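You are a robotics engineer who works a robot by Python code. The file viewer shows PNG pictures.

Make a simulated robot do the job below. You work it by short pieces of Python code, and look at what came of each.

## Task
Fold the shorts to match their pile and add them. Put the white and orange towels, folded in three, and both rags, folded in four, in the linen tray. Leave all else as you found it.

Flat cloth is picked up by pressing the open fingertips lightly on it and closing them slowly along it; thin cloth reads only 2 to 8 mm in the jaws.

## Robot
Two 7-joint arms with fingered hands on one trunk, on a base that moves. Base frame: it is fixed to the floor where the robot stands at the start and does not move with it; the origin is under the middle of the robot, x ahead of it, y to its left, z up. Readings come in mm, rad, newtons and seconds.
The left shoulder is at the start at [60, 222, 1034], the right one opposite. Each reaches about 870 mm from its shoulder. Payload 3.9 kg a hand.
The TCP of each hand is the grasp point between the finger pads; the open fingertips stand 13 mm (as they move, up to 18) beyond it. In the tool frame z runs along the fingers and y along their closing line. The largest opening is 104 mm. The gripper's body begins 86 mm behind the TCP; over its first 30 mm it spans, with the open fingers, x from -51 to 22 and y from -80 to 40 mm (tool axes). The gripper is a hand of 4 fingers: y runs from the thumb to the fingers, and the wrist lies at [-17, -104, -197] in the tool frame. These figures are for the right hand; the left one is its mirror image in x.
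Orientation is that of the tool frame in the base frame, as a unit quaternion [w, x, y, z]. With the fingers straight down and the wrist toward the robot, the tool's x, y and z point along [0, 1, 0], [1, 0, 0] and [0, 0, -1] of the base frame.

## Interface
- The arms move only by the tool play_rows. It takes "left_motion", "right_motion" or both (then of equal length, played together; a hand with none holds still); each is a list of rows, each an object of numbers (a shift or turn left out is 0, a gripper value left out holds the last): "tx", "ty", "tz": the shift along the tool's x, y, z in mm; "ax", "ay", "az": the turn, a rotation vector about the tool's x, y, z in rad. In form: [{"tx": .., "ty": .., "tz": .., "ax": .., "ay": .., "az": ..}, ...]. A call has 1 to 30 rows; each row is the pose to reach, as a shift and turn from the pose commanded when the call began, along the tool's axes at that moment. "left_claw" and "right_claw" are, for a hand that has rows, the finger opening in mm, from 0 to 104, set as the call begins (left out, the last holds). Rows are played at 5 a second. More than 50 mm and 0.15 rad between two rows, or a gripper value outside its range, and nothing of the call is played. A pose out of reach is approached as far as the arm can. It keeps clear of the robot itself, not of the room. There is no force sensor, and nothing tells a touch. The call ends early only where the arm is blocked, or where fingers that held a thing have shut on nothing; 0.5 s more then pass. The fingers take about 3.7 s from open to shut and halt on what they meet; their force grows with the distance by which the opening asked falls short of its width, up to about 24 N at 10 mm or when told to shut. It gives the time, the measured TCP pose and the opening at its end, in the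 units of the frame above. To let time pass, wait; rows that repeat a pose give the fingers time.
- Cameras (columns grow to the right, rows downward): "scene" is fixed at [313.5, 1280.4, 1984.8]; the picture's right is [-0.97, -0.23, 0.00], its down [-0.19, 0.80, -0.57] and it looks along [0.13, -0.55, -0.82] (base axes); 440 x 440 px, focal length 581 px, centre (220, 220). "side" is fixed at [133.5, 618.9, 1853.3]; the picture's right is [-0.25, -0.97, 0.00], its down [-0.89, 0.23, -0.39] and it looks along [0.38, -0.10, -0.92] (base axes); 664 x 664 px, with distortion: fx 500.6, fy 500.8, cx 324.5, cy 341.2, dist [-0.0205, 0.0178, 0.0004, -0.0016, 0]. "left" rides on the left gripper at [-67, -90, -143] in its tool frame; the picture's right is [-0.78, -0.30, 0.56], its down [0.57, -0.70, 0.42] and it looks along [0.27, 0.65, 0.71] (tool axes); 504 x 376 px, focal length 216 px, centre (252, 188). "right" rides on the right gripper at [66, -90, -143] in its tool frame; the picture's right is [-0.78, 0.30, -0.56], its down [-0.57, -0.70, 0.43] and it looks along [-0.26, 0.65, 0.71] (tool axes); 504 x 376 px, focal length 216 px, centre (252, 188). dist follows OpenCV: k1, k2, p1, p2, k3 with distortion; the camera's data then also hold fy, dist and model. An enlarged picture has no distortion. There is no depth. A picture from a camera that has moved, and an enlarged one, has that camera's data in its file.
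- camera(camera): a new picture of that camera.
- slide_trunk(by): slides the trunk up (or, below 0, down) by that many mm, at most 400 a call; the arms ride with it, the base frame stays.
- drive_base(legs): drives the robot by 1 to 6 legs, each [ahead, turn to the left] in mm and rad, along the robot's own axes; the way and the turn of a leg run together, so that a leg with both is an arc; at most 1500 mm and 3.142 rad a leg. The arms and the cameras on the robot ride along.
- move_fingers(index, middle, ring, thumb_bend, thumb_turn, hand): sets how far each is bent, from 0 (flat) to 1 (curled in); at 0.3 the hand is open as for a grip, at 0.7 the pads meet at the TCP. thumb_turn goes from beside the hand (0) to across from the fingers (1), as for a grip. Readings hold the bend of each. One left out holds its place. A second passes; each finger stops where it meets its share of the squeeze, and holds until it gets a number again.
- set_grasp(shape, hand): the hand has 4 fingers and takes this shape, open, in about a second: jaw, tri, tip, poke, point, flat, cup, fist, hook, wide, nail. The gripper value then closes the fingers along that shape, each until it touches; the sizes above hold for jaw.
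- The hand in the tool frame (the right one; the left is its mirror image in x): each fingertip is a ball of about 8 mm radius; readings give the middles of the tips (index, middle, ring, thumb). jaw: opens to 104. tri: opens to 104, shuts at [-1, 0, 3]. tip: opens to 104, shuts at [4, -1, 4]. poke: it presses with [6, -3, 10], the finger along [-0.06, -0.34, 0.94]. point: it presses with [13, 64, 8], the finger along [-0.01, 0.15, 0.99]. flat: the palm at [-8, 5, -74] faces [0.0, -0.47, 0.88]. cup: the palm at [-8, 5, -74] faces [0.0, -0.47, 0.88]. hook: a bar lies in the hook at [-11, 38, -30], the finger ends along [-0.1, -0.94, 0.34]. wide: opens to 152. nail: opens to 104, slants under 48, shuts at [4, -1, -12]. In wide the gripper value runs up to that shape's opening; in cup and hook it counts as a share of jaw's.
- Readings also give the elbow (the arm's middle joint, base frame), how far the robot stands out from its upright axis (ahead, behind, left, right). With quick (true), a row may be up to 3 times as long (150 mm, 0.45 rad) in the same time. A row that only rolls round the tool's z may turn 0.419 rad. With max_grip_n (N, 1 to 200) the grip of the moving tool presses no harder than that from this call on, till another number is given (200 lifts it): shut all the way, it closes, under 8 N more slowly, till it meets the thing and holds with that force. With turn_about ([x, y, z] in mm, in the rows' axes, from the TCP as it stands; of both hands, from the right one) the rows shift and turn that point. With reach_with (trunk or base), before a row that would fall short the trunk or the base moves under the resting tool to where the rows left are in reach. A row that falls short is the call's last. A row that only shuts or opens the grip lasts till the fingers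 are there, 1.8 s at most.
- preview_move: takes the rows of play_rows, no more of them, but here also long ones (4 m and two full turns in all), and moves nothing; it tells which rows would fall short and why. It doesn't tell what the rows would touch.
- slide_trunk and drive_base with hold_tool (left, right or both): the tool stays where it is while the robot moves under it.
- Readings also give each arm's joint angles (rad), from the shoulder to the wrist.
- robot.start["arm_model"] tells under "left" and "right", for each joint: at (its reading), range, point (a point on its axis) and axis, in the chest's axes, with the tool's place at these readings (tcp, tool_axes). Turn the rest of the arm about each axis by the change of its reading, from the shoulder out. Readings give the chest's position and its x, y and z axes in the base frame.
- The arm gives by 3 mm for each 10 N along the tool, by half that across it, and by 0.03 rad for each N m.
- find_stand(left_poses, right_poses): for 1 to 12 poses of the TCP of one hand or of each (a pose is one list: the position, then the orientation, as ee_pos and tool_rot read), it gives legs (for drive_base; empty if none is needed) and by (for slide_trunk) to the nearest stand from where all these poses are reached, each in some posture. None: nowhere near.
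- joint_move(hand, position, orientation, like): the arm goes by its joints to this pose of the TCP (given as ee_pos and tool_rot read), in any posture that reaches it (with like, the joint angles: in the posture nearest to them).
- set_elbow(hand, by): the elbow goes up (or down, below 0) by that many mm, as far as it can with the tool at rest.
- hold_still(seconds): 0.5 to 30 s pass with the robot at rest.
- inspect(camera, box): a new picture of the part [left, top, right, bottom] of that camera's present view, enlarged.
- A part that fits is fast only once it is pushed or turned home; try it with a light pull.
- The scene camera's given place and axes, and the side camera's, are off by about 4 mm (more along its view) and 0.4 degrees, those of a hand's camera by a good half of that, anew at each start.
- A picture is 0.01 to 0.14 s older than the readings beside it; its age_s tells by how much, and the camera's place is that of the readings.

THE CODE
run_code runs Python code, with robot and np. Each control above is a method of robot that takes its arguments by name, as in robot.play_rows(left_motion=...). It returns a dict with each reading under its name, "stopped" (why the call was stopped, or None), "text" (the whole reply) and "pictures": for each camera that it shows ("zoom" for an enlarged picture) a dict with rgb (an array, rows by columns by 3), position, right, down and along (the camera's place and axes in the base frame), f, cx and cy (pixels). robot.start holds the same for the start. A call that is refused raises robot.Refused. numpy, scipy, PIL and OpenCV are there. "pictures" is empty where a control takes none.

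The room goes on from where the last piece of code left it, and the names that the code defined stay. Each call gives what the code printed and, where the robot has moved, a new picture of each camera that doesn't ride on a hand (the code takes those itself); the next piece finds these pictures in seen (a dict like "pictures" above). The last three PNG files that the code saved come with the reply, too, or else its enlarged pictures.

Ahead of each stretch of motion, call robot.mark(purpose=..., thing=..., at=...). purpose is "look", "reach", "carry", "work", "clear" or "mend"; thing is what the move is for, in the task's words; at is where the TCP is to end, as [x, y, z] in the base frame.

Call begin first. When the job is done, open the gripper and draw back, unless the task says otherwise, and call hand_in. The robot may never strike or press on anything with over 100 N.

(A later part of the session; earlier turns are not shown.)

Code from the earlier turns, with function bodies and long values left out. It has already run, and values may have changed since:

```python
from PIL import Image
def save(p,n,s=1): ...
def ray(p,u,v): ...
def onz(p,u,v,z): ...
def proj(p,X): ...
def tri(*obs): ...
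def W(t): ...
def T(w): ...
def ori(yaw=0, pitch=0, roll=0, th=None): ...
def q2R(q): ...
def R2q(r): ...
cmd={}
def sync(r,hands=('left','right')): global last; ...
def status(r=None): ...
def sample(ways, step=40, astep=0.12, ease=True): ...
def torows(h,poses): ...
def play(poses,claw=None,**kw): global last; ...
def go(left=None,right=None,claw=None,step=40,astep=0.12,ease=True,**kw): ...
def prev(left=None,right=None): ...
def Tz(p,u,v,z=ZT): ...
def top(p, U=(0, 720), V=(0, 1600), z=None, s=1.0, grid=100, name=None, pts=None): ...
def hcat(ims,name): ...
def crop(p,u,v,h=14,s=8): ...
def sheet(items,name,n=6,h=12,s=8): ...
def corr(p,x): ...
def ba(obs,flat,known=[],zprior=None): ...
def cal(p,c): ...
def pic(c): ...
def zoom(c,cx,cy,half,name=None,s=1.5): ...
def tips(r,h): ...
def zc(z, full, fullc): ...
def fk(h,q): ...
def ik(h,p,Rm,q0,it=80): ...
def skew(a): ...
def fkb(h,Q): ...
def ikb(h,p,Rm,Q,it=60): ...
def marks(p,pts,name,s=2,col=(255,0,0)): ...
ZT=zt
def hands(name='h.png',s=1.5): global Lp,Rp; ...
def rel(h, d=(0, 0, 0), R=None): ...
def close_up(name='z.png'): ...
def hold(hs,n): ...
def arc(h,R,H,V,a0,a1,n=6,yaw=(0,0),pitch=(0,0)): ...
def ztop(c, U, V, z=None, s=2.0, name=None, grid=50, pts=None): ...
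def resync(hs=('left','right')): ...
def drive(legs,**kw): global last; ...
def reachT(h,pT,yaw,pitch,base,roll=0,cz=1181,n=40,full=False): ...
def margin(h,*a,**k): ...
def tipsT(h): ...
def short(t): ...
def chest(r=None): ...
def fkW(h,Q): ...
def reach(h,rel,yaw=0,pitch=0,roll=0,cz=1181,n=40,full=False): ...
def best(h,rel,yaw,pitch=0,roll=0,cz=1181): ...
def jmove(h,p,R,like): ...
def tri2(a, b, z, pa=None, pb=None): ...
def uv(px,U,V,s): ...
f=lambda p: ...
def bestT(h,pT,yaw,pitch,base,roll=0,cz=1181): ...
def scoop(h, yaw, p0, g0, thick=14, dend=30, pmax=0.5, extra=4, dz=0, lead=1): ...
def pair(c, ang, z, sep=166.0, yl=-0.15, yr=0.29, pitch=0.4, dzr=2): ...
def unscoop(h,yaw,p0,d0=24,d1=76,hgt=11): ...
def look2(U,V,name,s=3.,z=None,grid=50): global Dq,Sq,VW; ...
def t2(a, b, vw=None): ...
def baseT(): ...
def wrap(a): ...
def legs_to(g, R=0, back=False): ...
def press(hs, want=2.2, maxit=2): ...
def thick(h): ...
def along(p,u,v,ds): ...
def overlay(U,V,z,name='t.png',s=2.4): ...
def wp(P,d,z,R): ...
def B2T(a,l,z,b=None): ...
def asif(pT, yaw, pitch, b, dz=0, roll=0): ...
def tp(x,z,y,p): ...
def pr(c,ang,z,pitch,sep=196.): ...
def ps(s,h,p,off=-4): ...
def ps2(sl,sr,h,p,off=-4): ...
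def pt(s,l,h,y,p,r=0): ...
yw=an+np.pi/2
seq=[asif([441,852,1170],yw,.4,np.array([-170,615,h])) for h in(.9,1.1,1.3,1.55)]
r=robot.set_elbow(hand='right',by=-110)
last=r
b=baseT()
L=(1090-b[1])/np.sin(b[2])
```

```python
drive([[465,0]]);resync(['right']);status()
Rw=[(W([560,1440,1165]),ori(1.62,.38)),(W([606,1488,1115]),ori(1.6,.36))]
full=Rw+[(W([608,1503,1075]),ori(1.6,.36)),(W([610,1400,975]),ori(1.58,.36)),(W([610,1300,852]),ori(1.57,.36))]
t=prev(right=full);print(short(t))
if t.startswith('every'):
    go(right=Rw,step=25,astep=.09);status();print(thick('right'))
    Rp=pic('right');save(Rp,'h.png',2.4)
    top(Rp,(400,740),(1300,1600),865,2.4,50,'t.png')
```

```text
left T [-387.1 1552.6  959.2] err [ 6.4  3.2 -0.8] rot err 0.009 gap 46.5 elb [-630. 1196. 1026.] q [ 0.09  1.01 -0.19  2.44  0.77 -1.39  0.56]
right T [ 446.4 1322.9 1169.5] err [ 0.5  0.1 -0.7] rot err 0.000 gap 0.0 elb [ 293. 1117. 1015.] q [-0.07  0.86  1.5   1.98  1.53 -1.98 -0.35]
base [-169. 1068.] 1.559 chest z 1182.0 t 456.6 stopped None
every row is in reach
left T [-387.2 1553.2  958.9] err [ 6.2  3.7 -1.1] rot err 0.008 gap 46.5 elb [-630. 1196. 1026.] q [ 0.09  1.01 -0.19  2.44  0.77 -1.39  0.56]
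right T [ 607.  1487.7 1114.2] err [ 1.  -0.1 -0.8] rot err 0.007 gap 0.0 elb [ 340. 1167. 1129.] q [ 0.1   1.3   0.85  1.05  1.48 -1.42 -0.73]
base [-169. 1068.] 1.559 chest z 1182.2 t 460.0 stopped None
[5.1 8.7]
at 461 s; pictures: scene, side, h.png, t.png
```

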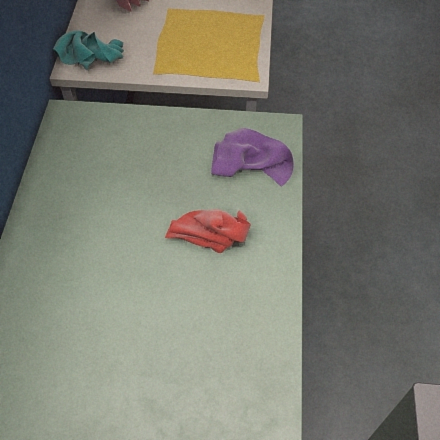

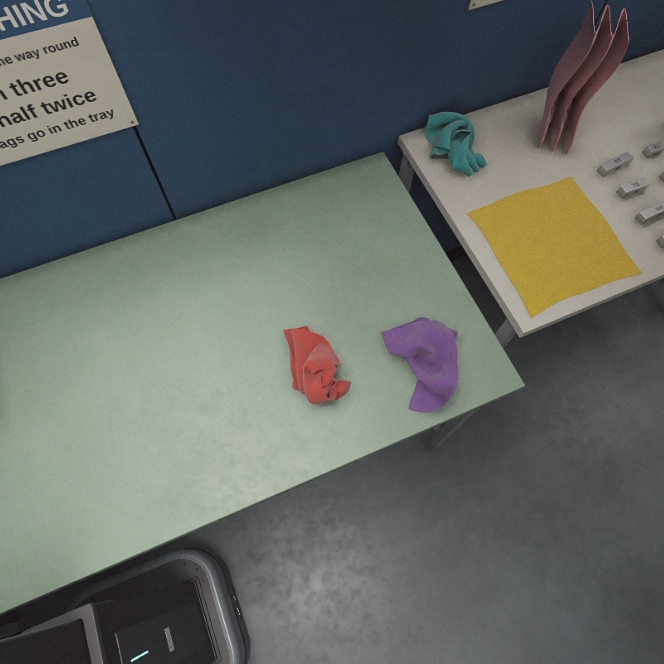

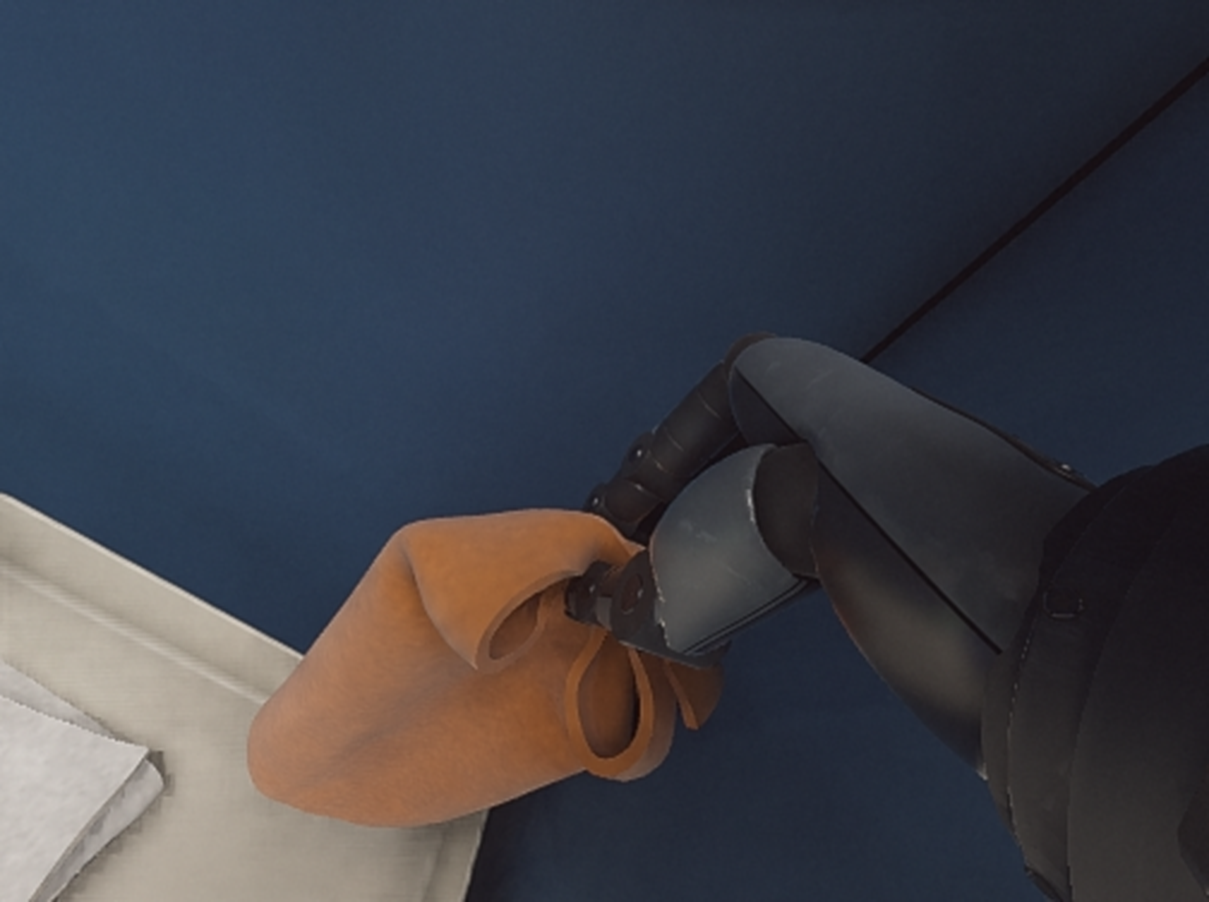

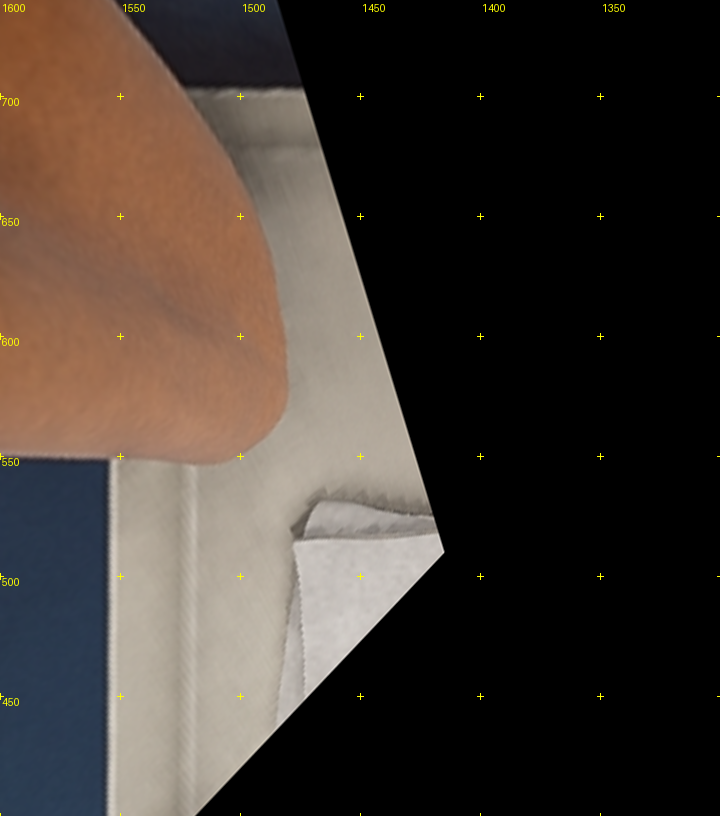

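```python
Rw=[(W([608,1494,1076]),ori(1.6,.36)),(W([608,1462,1050]),ori(1.6,.36)),(W([609,1410,1003]),ori(1.59,.36)),(W([610,1355,945]),ori(1.58,.36)),(W([610,1310,888]),ori(1.57,.36))]
go(right=Rw,step=18,astep=.06);status();print(thick('right'))
Rp=pic('right');save(Rp,'h.png',2.4)
top(Rp,(400,740),(1200,1600),840,2.2,50,'t.png')
```

```text
left T [-387.2 1553.2  958.9] err [ 6.2  3.7 -1.1] rot err 0.008 gap 46.5 elb [-630. 1196. 1026.] q [ 0.09  1.01 -0.19  2.44  0.78 -1.39  0.56]
right T [ 610.  1310.6  886.9] err [-0.   0.6 -1.1] rot err 0.004 gap 0.0 elb [ 283. 1065. 1013.] q [-0.31  0.82  1.18  1.19  1.51 -1.41 -1.13]
base [-169. 1068.] 1.559 chest z 1181.0 t 465.8 stopped None
[5.1 8.7]
at 466 s; pictures: scene, side, h.png, t.png
```

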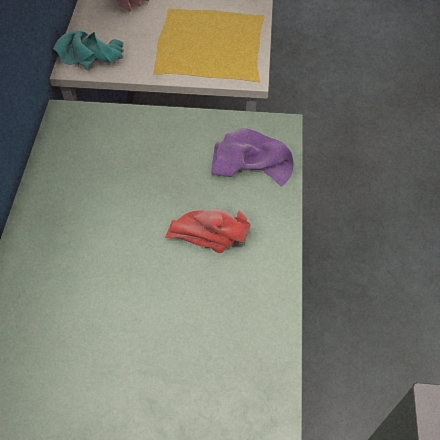

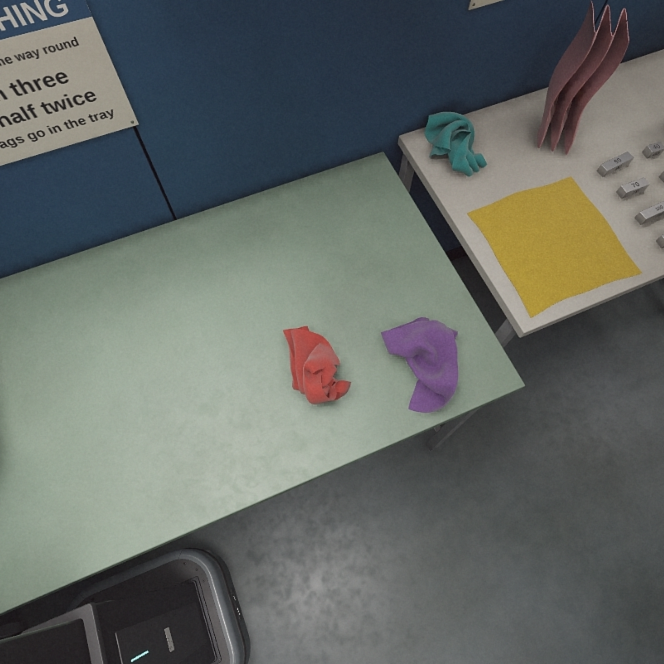

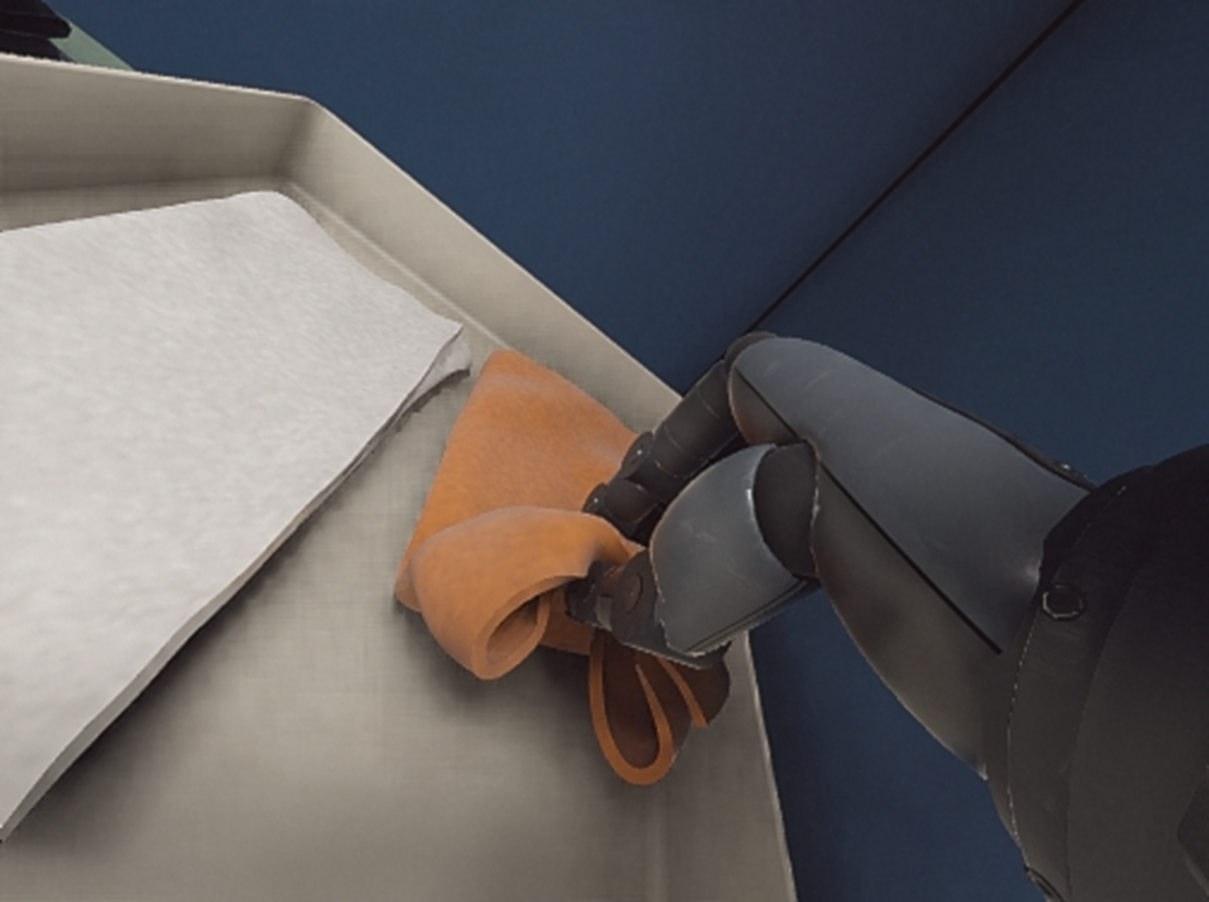

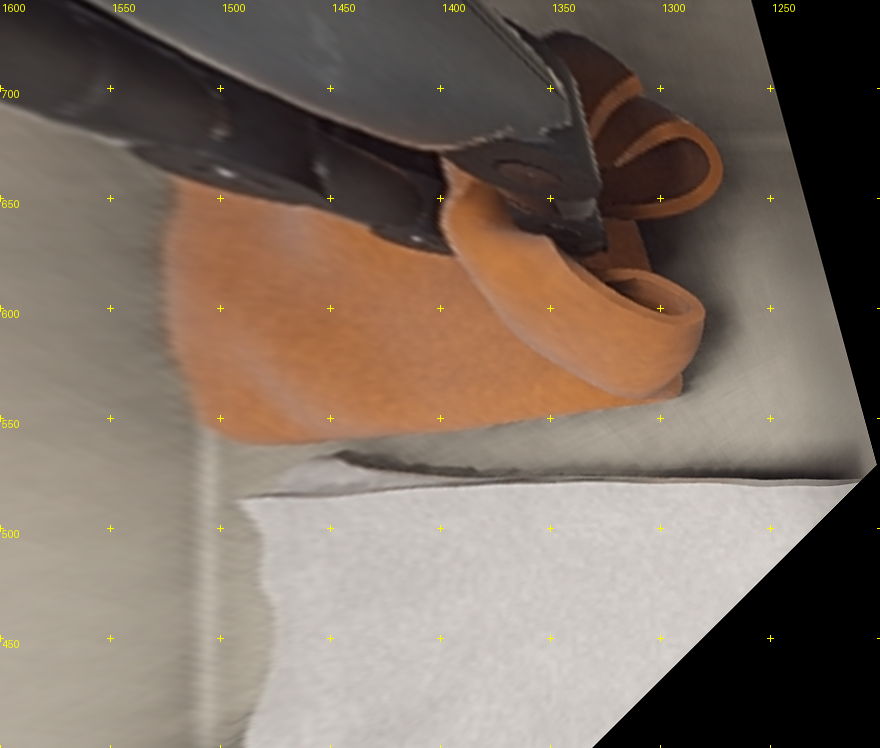

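```python
go(right=[(W([604,1280,876]),ori(1.57,.38)),(W([601,1268,858]),ori(1.57,.38))],step=14);status()
Rp=pic('right');save(Rp,'h.png',2.4)
top(Rp,(450,740),(1170,1570),840,2.2,50,'t.png')
```

```text
left T [-387.2 1553.2  958.9] err [ 6.2  3.7 -1.1] rot err 0.008 gap 46.5 elb [-630. 1196. 1026.] q [ 0.09  1.01 -0.19  2.44  0.78 -1.39  0.56]
right T [ 600.6 1268.2  857.1] err [-0.4  0.1 -0.9] rot err 0.005 gap 0.0 elb [ 268. 1047. 1001.] q [-0.36  0.75  1.24  1.18  1.54 -1.44 -1.23]
base [-169. 1068.] 1.559 chest z 1181.0 t 469.7 stopped None
at 470 s; pictures: scene, side, h.png, t.png
```

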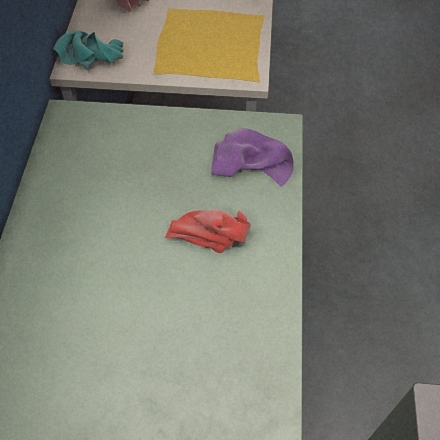

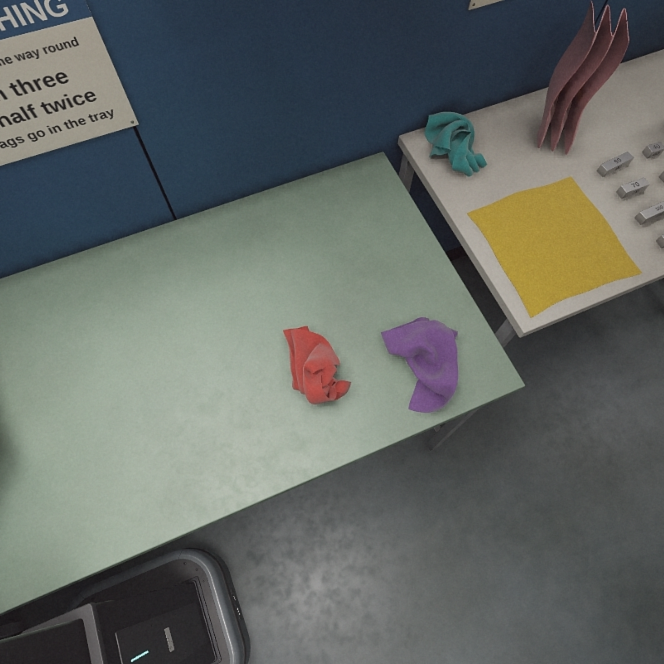

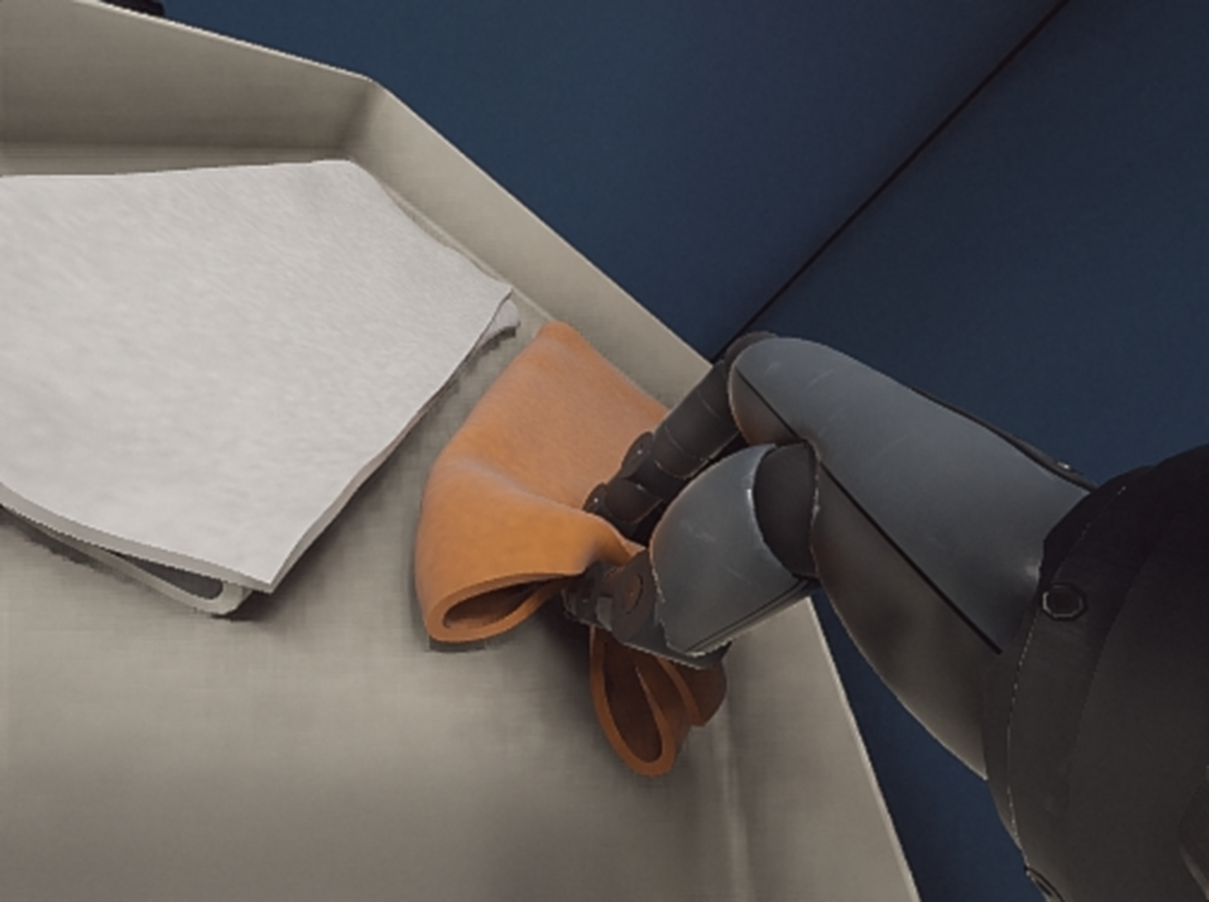

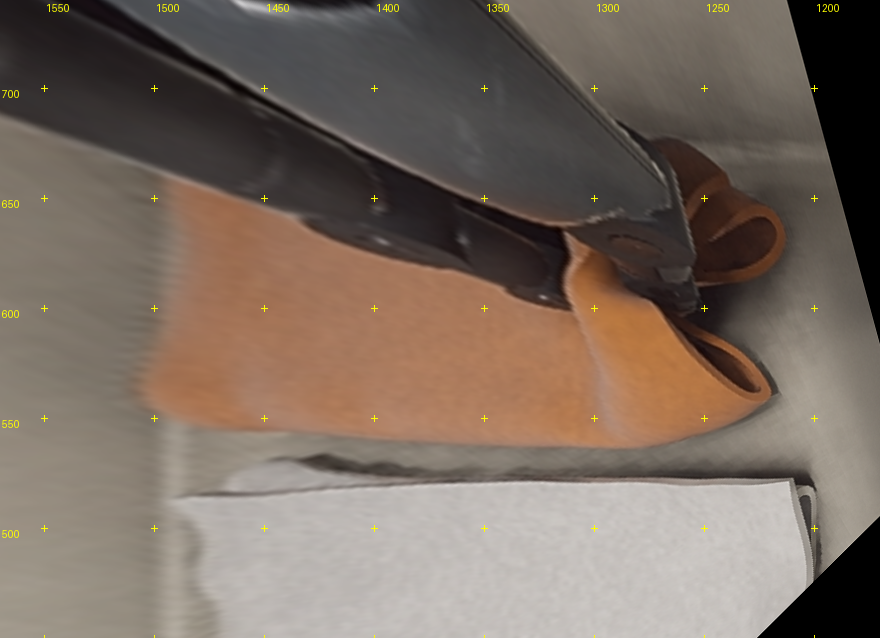

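```python
robot.mark(purpose='clear',thing='orange towel',at=[float(a) for a in W([520,1150,1020])])
rows=unscoop('right',1.57,.38);rows=[(p-[0,0,min(7,2.*i+2)],R) for i,(p,R) in enumerate(rows)]
play({'right':rows},dict(right=60));status()
p=T(cmd['right'][0])
go(right=[(W([p[0],p[1]-14,p[2]+22]),ori(1.57,.15)),(W([570,1170,1010]),ori(1.45,.1))],step=35);status()
Rp=pic('right');save(Rp,'h.png',2.4)
top(Rp,(330,720),(1050,1570),838,1.8,50,'t.png')
```

```text
left T [-387.2 1553.1  959. ] err [ 6.2  3.6 -1. ] rot err 0.008 gap 46.5 elb [-630. 1196. 1026.] q [ 0.09  1.01 -0.19  2.44  0.78 -1.39  0.56]
right T [ 600.8 1243.3  852.8] err [-0.3  0.8 -1.4] rot err 0.006 gap 60.7 elb [ 272. 1033. 1014.] q [-0.43  0.78  1.16  1.25  1.42 -1.45 -1.11]
base [-169. 1068.] 1.559 chest z 1181.0 t 471.8 stopped None
left T [-387.1 1553.2  958.9] err [ 6.3  3.8 -1.1] rot err 0.008 gap 46.5 elb [-630. 1196. 1026.] q [ 0.09  1.01 -0.19  2.44  0.78 -1.39  0.56]
right T [ 570.4 1170.7 1008.8] err [ 0.3  0.7 -1.2] rot err 0.003 gap 60.7 elb [ 260.  973. 1046.] q [-0.66  0.77  1.47  1.61  1.5  -1.68 -0.76]
base [-169. 1068.] 1.559 chest z 1180.9 t 473.7 stopped None
at 474 s; pictures: scene, side, h.png, t.png
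```

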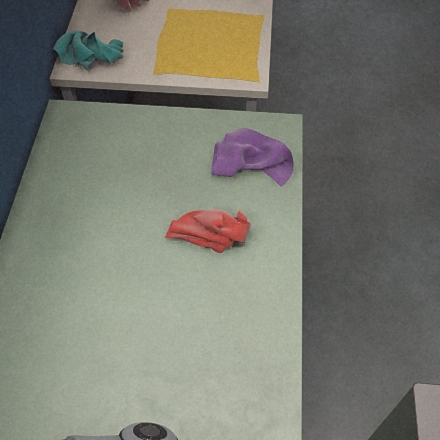

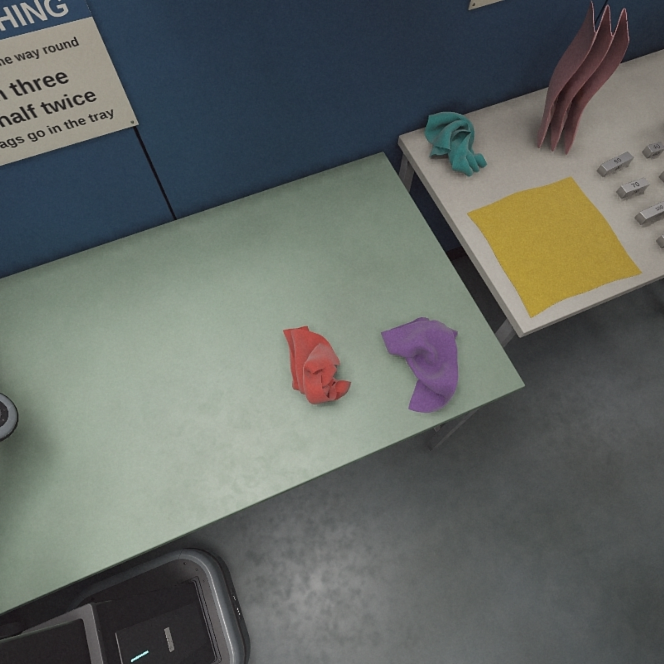

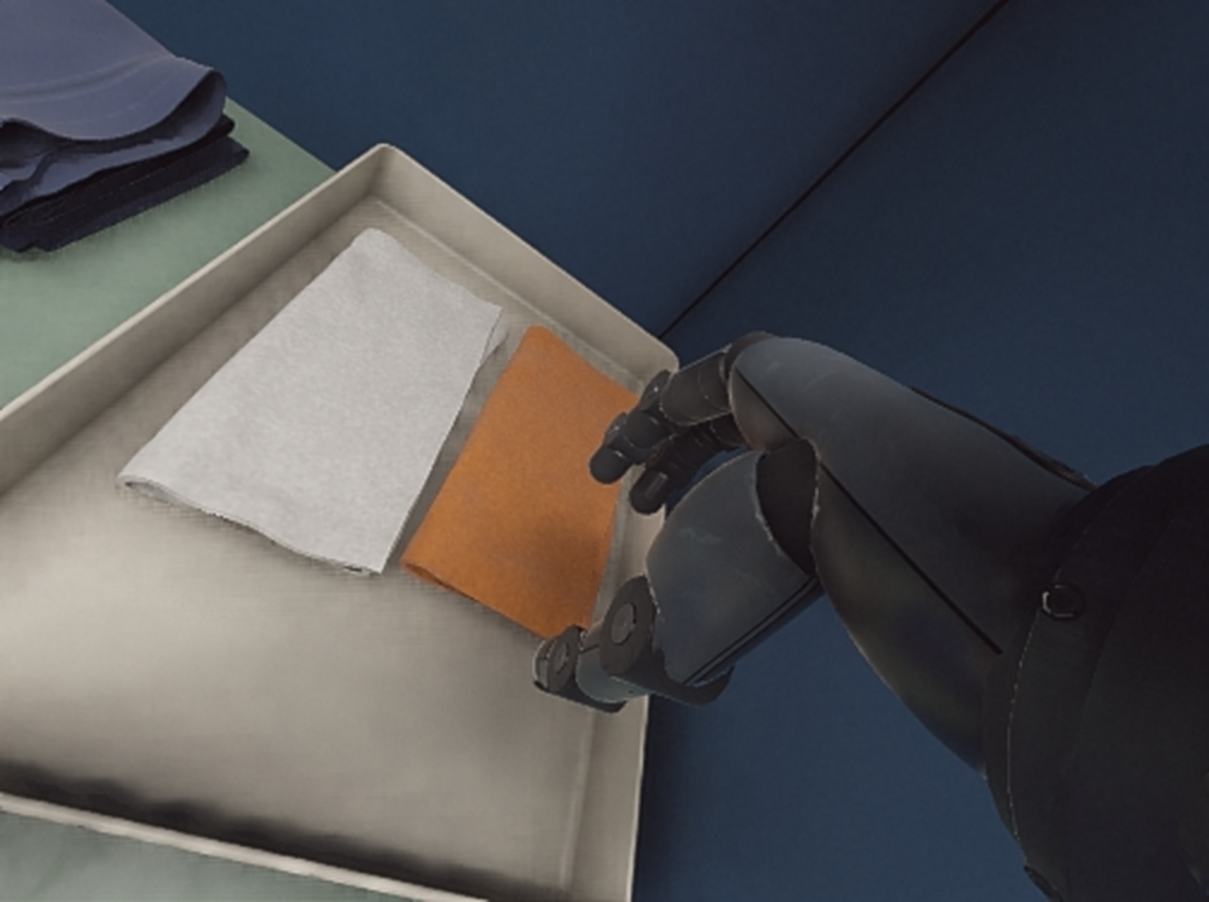

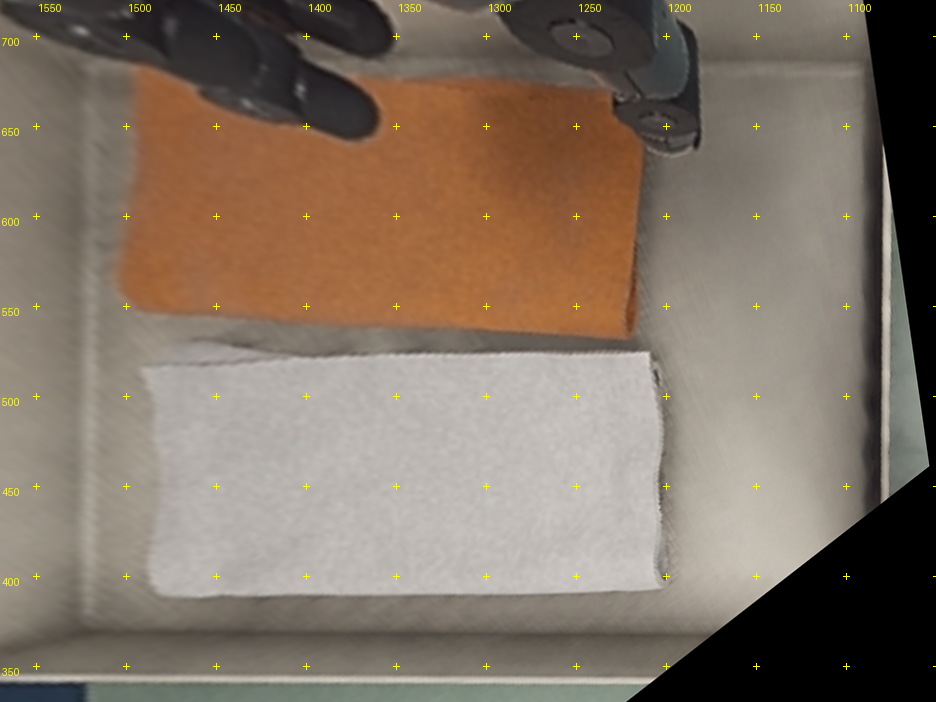

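```python
VWr=look2((110,290),(315,455),'r.png',5.2,ZT+10,25)
a=zoom('scene',232,228,26);b=zoom('side',325,380,32)
hcat([Image.fromarray(p['rgb']).resize((750,750),Image.LANCZOS) for p in(a,b)],'z.png')
```

```text
at 474 s; pictures: r.png, z.png
```

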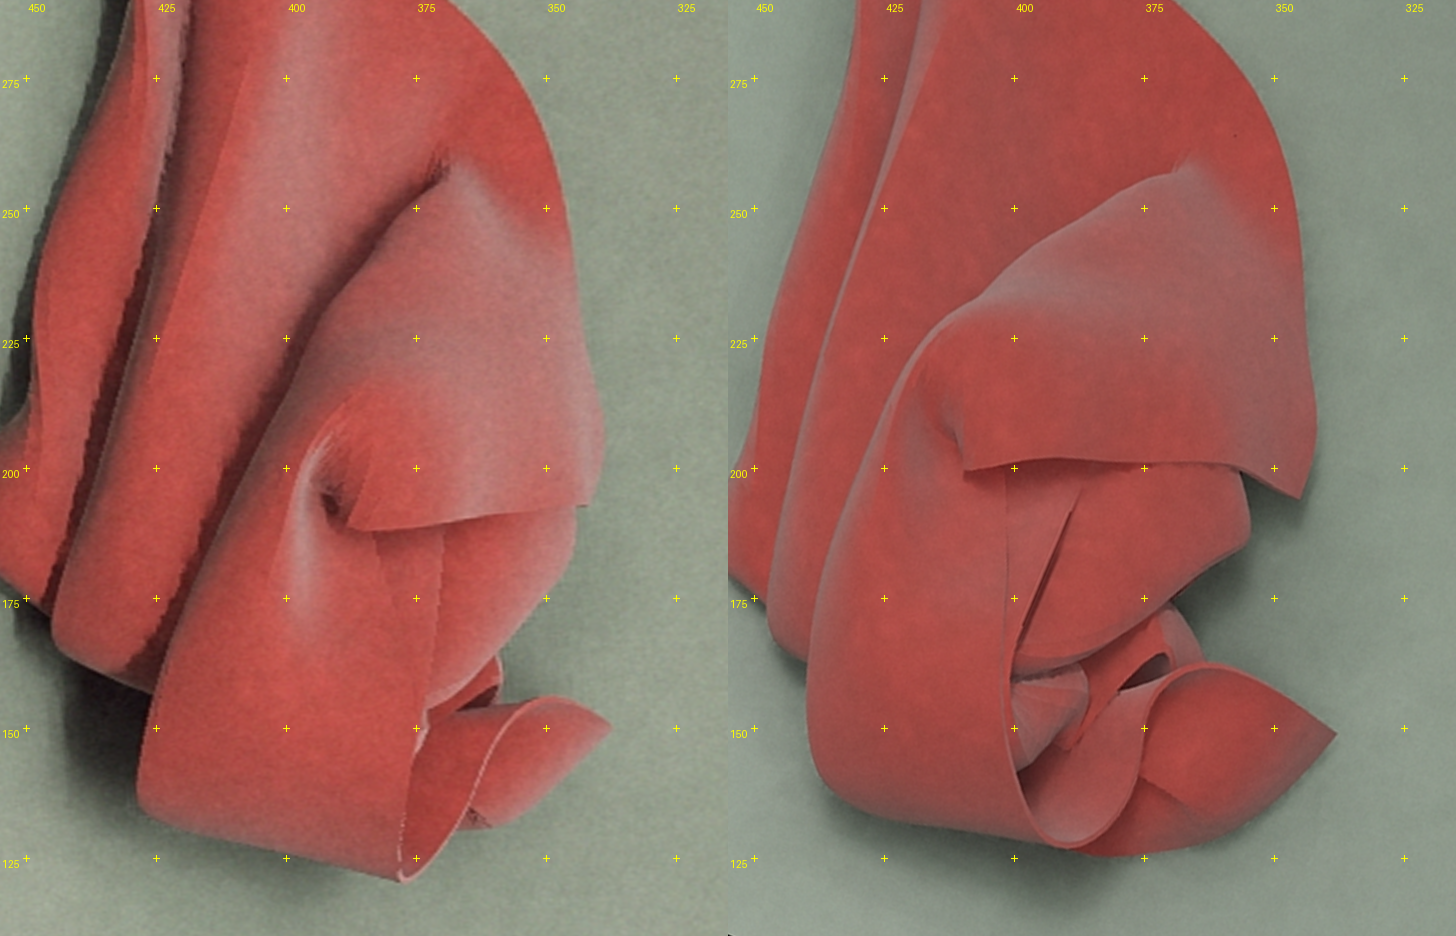

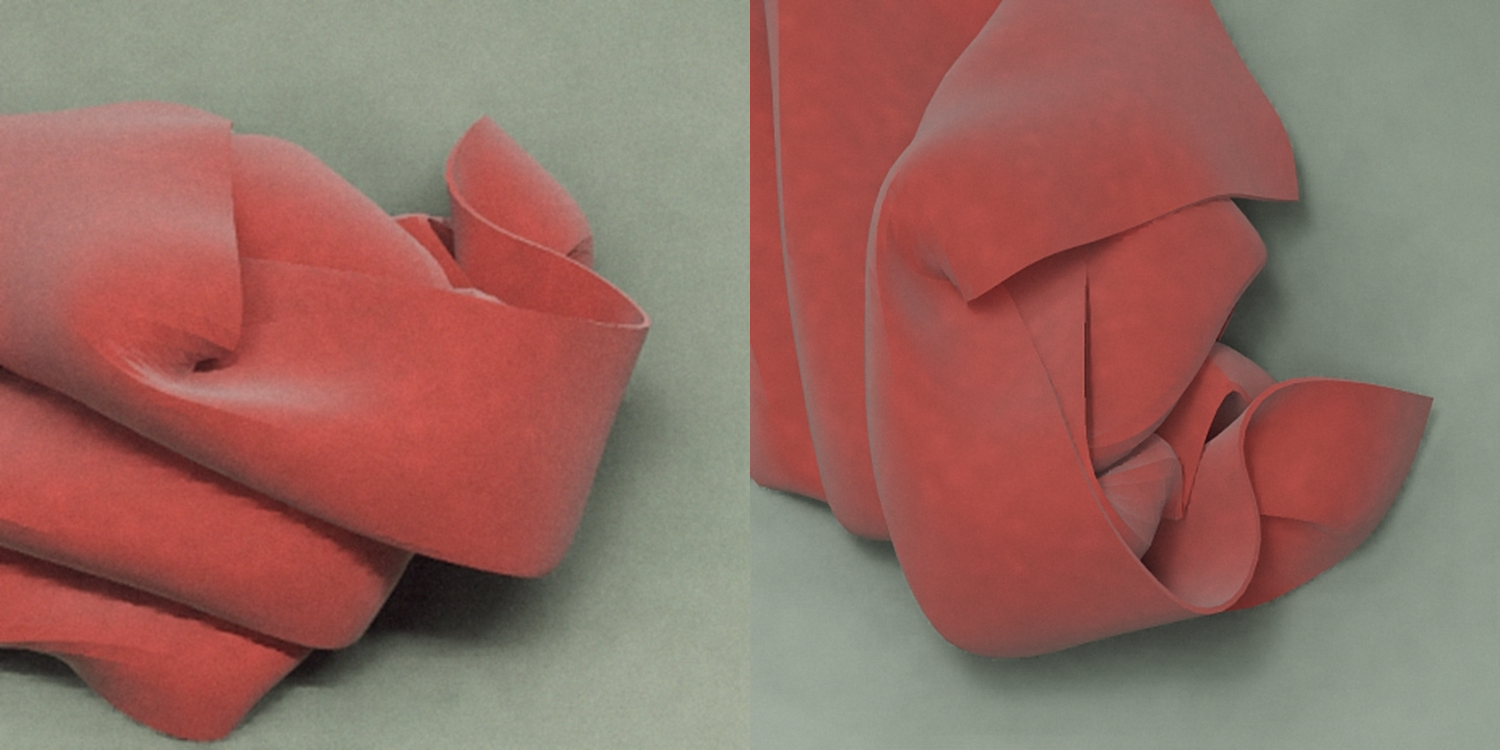

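```python
for nme,a,b in(('P1',(590,503),(1300,497)),('curl',(350,530),(965,470)),('P1 edge mid',(520,513),(1200,462)),('P1 side',(603,440),(1316,420)),('apex',(450,165),(1188,160)),('P2',(611,727),(1336,733)),('P2 edge',(545,698),(1210,662)),('P2 other',(492,826),(1205,832)),('loop',(403,880),(1065,845))):
    print(nme,t2(a,b,VWr))
b=np.array([-230,560,-.15])
for h,p,y,pt_ in(('left',[215,362,845],-1.57,-.4),('left',[215,362,845],-1.9,-.4),('right',[146,352,836],-.6,0),('right',[146,352,836],.3,0),('right',[146,352,836],1.57,0),('right',[60,225,836],1.0,0),('right',[60,225,836],-.6,0)):
    print(h,p,y,bestT(h,p,y,pt_,b))
```

```text
P1 (array([192.7, 345.9, 838. ]), 0.2)
curl (array([186.3, 414. , 871.6]), 0.2)
P1 edge mid (array([192. , 368.7, 853.6]), 2.1)
P1 side (array([205.8, 343.8, 839.6]), 1.0)
apex (array([259.2, 366.6, 830.3]), 0.8)
P2 (array([149.7, 337.7, 831.8]), 0.6)
P2 edge (array([155.6, 366.1, 855.1]), 0.4)
P2 other (array([130.2, 363.2, 835.2]), 1.1)
loop (array([121.1, 393.4, 855.7]), 0.2)
left [215, 362, 845] -1.57 (array([ 1.19,  0.3 , -1.3 ,  1.58,  1.2 , -1.28,  0.05]), array([ 160.,  726., 1091.]))
left [215, 362, 845] -1.9 (array([ 1.23,  0.29, -1.3 ,  1.54,  1.31, -1.28, -0.3 ]), array([ 162.,  718., 1099.]))
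right [146, 352, 836] -0.6 (array([-0.07,  0.52, -0.79,  2.33, -0.32, -1.73,  1.25]), array([-214.,  205.,  919.]))
right [146, 352, 836] 0.3 (array([-0.19,  0.76, -0.53,  2.46,  0.28, -1.21,  0.42]), array([-252.,  147.,  962.]))
right [146, 352, 836] 1.57 (array([ 0.43,  1.24, -0.73,  2.22,  1.65, -1.06, -0.9 ]), array([-128.,   57., 1094.]))
right [60, 225, 836] 1.0 (array([-0.62,  1.14,  0.19,  2.41,  1.49, -1.03, -0.78]), array([-329.,   87., 1087.]))
right [60, 225, 836] -0.6 None
at 474 s; pictures: none, as the robot has not moved
```

```python
robot.mark(purpose='reach',thing='red rag',at=[float(a) for a in W([212,353,840])])
drive([[-370,0],[-135,-1.52]]);resync();status()
```

```text
left T [213.9 852.7 959. ] err [ 0.5  0.1 -0.7] rot err 0.000 gap 46.5 elb [-155. 1077. 1026.] q [ 0.09  1.01 -0.19  2.44  0.78 -1.39  0.56]
right T [-119.4 -122.  1009.2] err [ 0.5  0.1 -0.7] rot err 0.000 gap 60.7 elb [-333.  177. 1046.] q [-0.66  0.77  1.47  1.61  1.5  -1.68 -0.76]
base [-259.  610.] 0.033 chest z 1181.1 t 479.9 stopped None
at 480 s; pictures: scene, side
```

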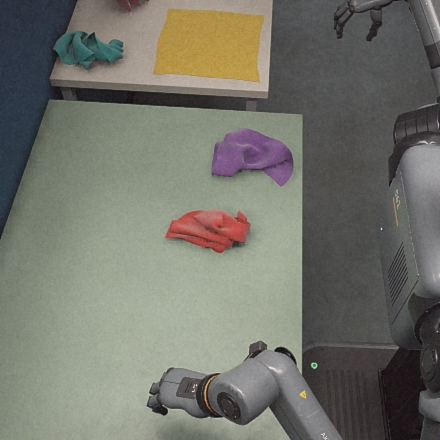

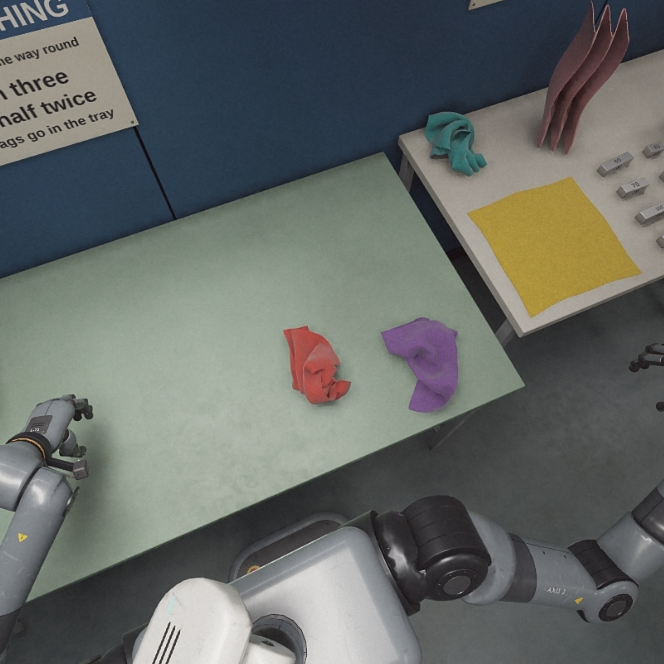

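```python
RL=ori(-1.57,-.25)
Lw=[(W([225,560,960]),ori(-1.0,-.1)),(W([212,380,925]),ori(-1.5,-.22)),(W([211,353,895]),RL)]
Rw=[(W([0,-20,1010]),ori(-.1,.05)),(W([100,80,1000]),ori(-.2,0)),(W([120,110,990]),ori(-.2,0))]
S=sample(dict(left=Lw,right=Rw),42,.13,True);t=prev(S['left']+[(W([211,353,840]),RL)],S['right']+[S['right'][-1]]);print(len(S['right']),short(t))
if t.startswith('every'):
    play(S,dict(left=30,right=30));status();resync()
    hands();overlay((120,290),(300,450),842,'t.png',5);zoom('left',262,235,60,'z.png',2)
```

```text
14 every row is in reach
left T [211.5 352.7 894.6] err [ 0.6 -0.2 -0.4] rot err 0.004 gap 31.7 elb [  81.  725. 1113.] q [ 1.35 -0.09 -1.18  1.15  1.29 -1.22 -0.18]
right T [120.3 110.5 990.1] err [0.2 0.5 0.1] rot err 0.005 gap 31.3 elb [-283.  175. 1009.] q [-0.5   0.77  0.78  2.37  0.99 -1.5   0.24]
base [-259.  610.] 0.033 chest z 1180.2 t 483.2 stopped None
at 483 s; pictures: scene, side, h.png, t.png, z.png
```

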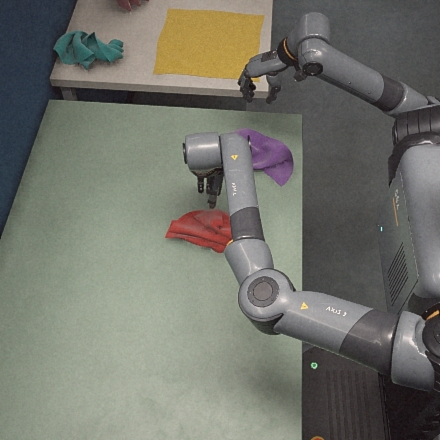

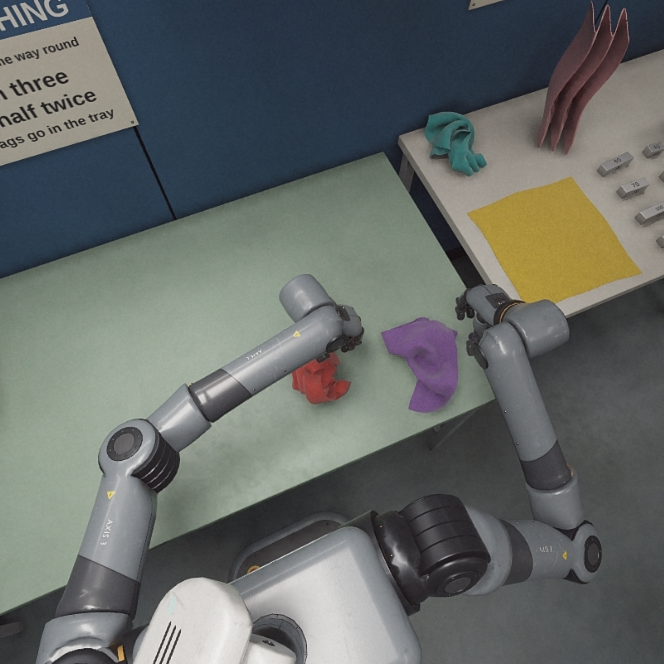

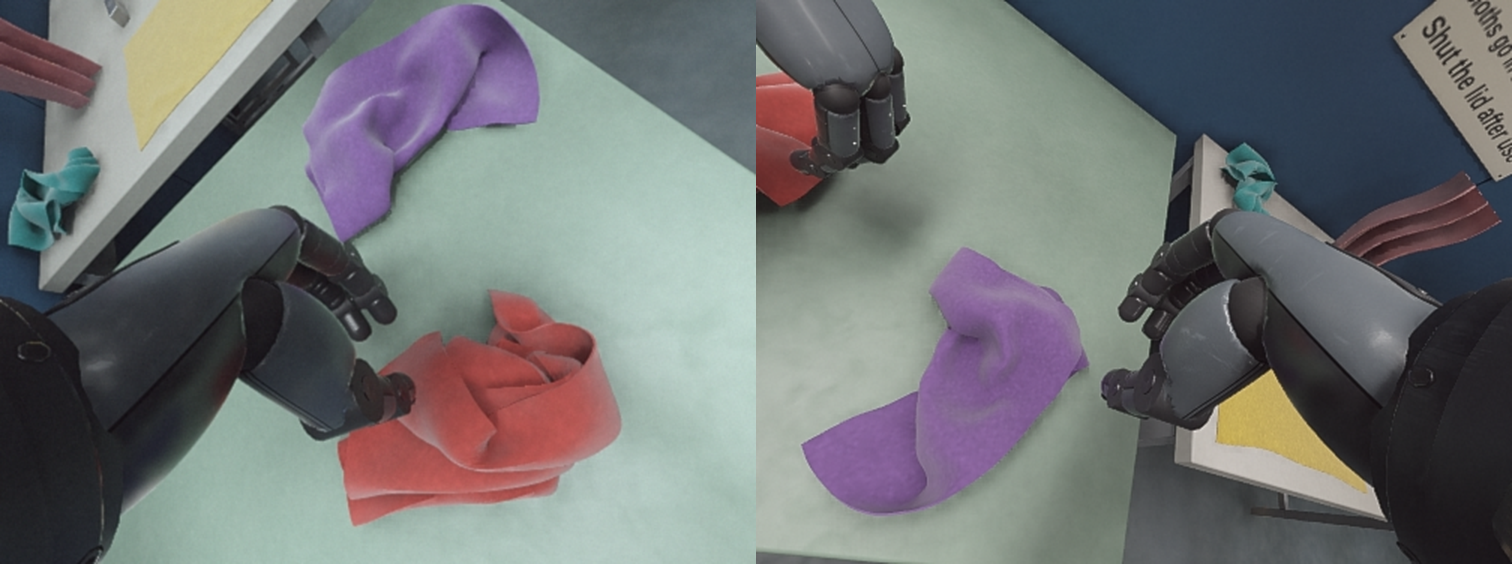

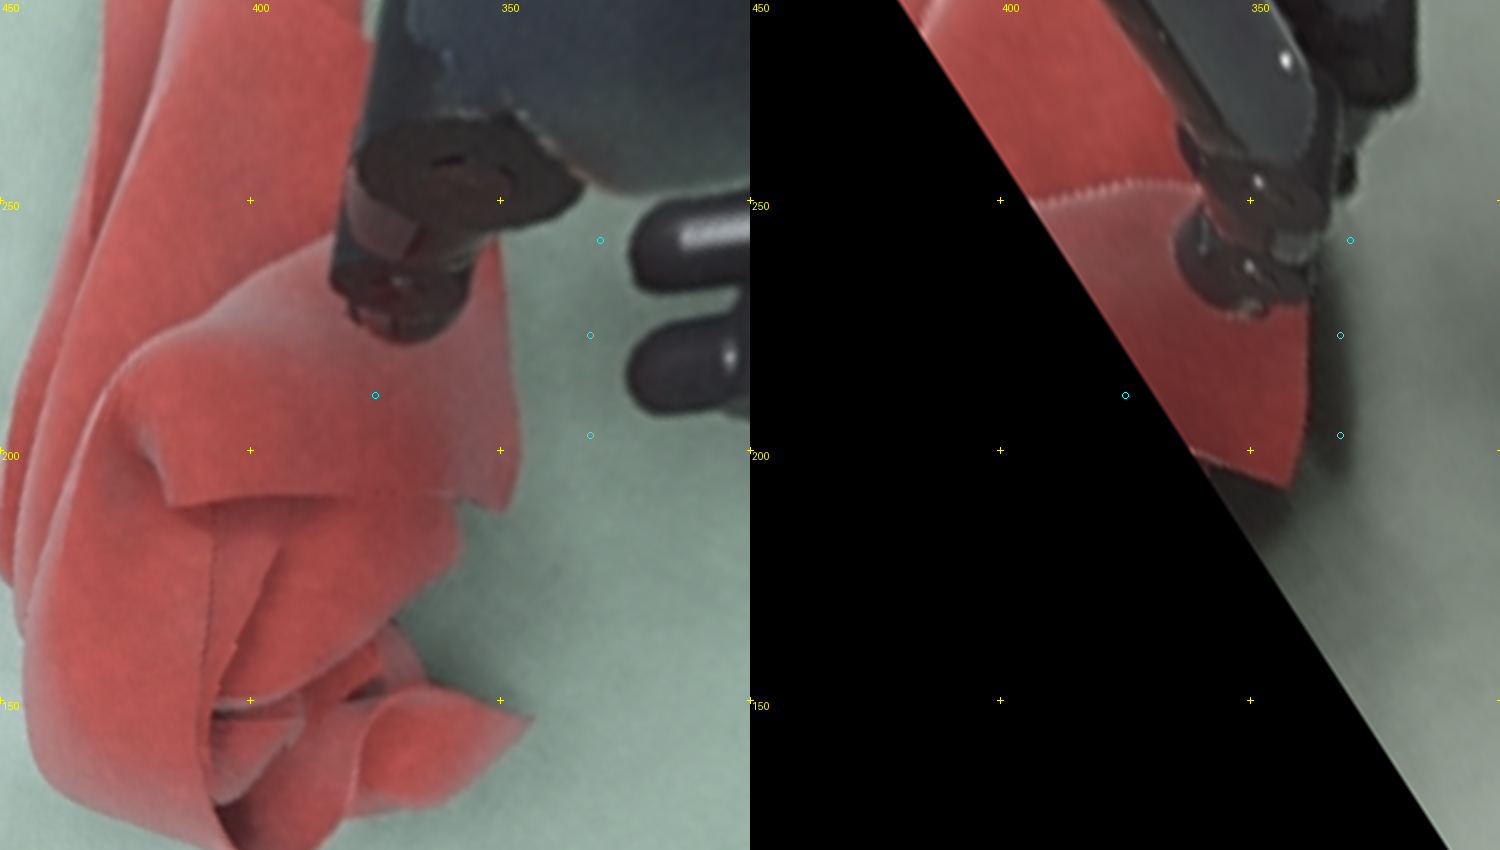

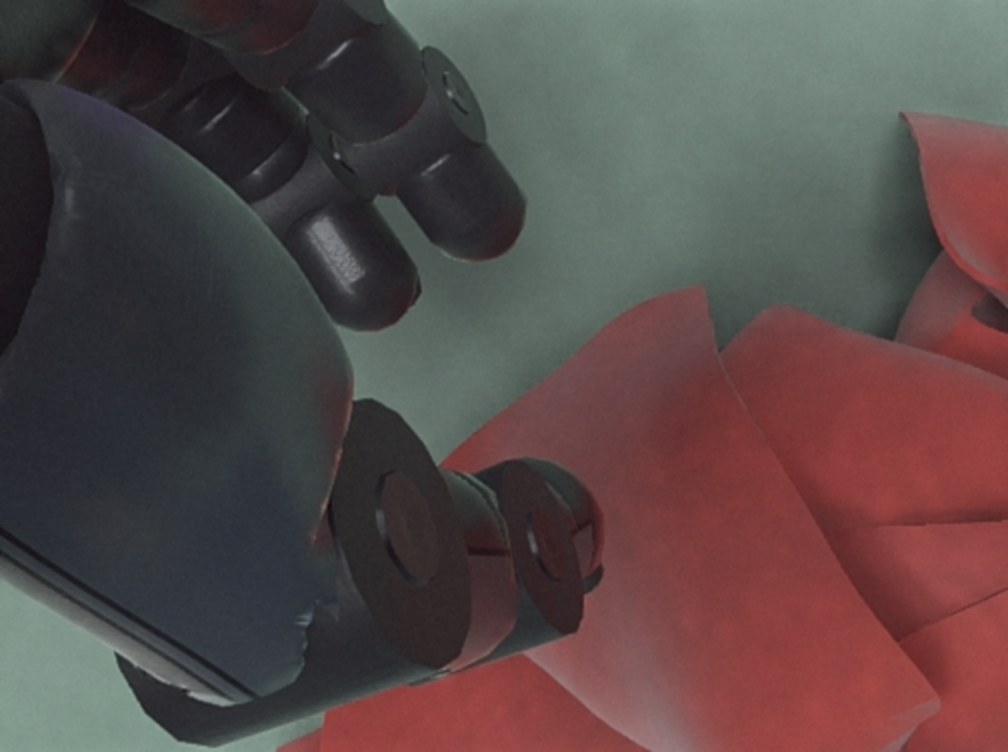

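```python
go(left=[(W([210,354,858]),RL),(W([210,354,837]),RL)],step=20);status();print(tipsT('left'))
zoom('left',262,235,60,'z.png',2);zoom('right',50,125,50,'z2.png',1.6)
```

```text
left T [210.9 354.2 836.1] err [ 0.8  0.4 -0.9] rot err 0.004 gap 31.7 elb [  81.  721. 1120.] q [ 1.4  -0.09 -1.4   1.07  1.44 -1.02 -0.2 ]
right T [120.8 110.3 989.9] err [ 1.  -0.  -0.9] rot err 0.000 gap 31.3 elb [-283.  176. 1010.] q [-0.5   0.77  0.77  2.37  0.98 -1.5   0.24]
base [-259.  610.] 0.033 chest z 1181.1 t 484.2 stopped None
[[202. 334. 827.]
 [222. 334. 827.]
 [242. 331. 830.]
 [211. 376. 840.]]
at 484 s; pictures: scene, side, z.png, z2.png
```

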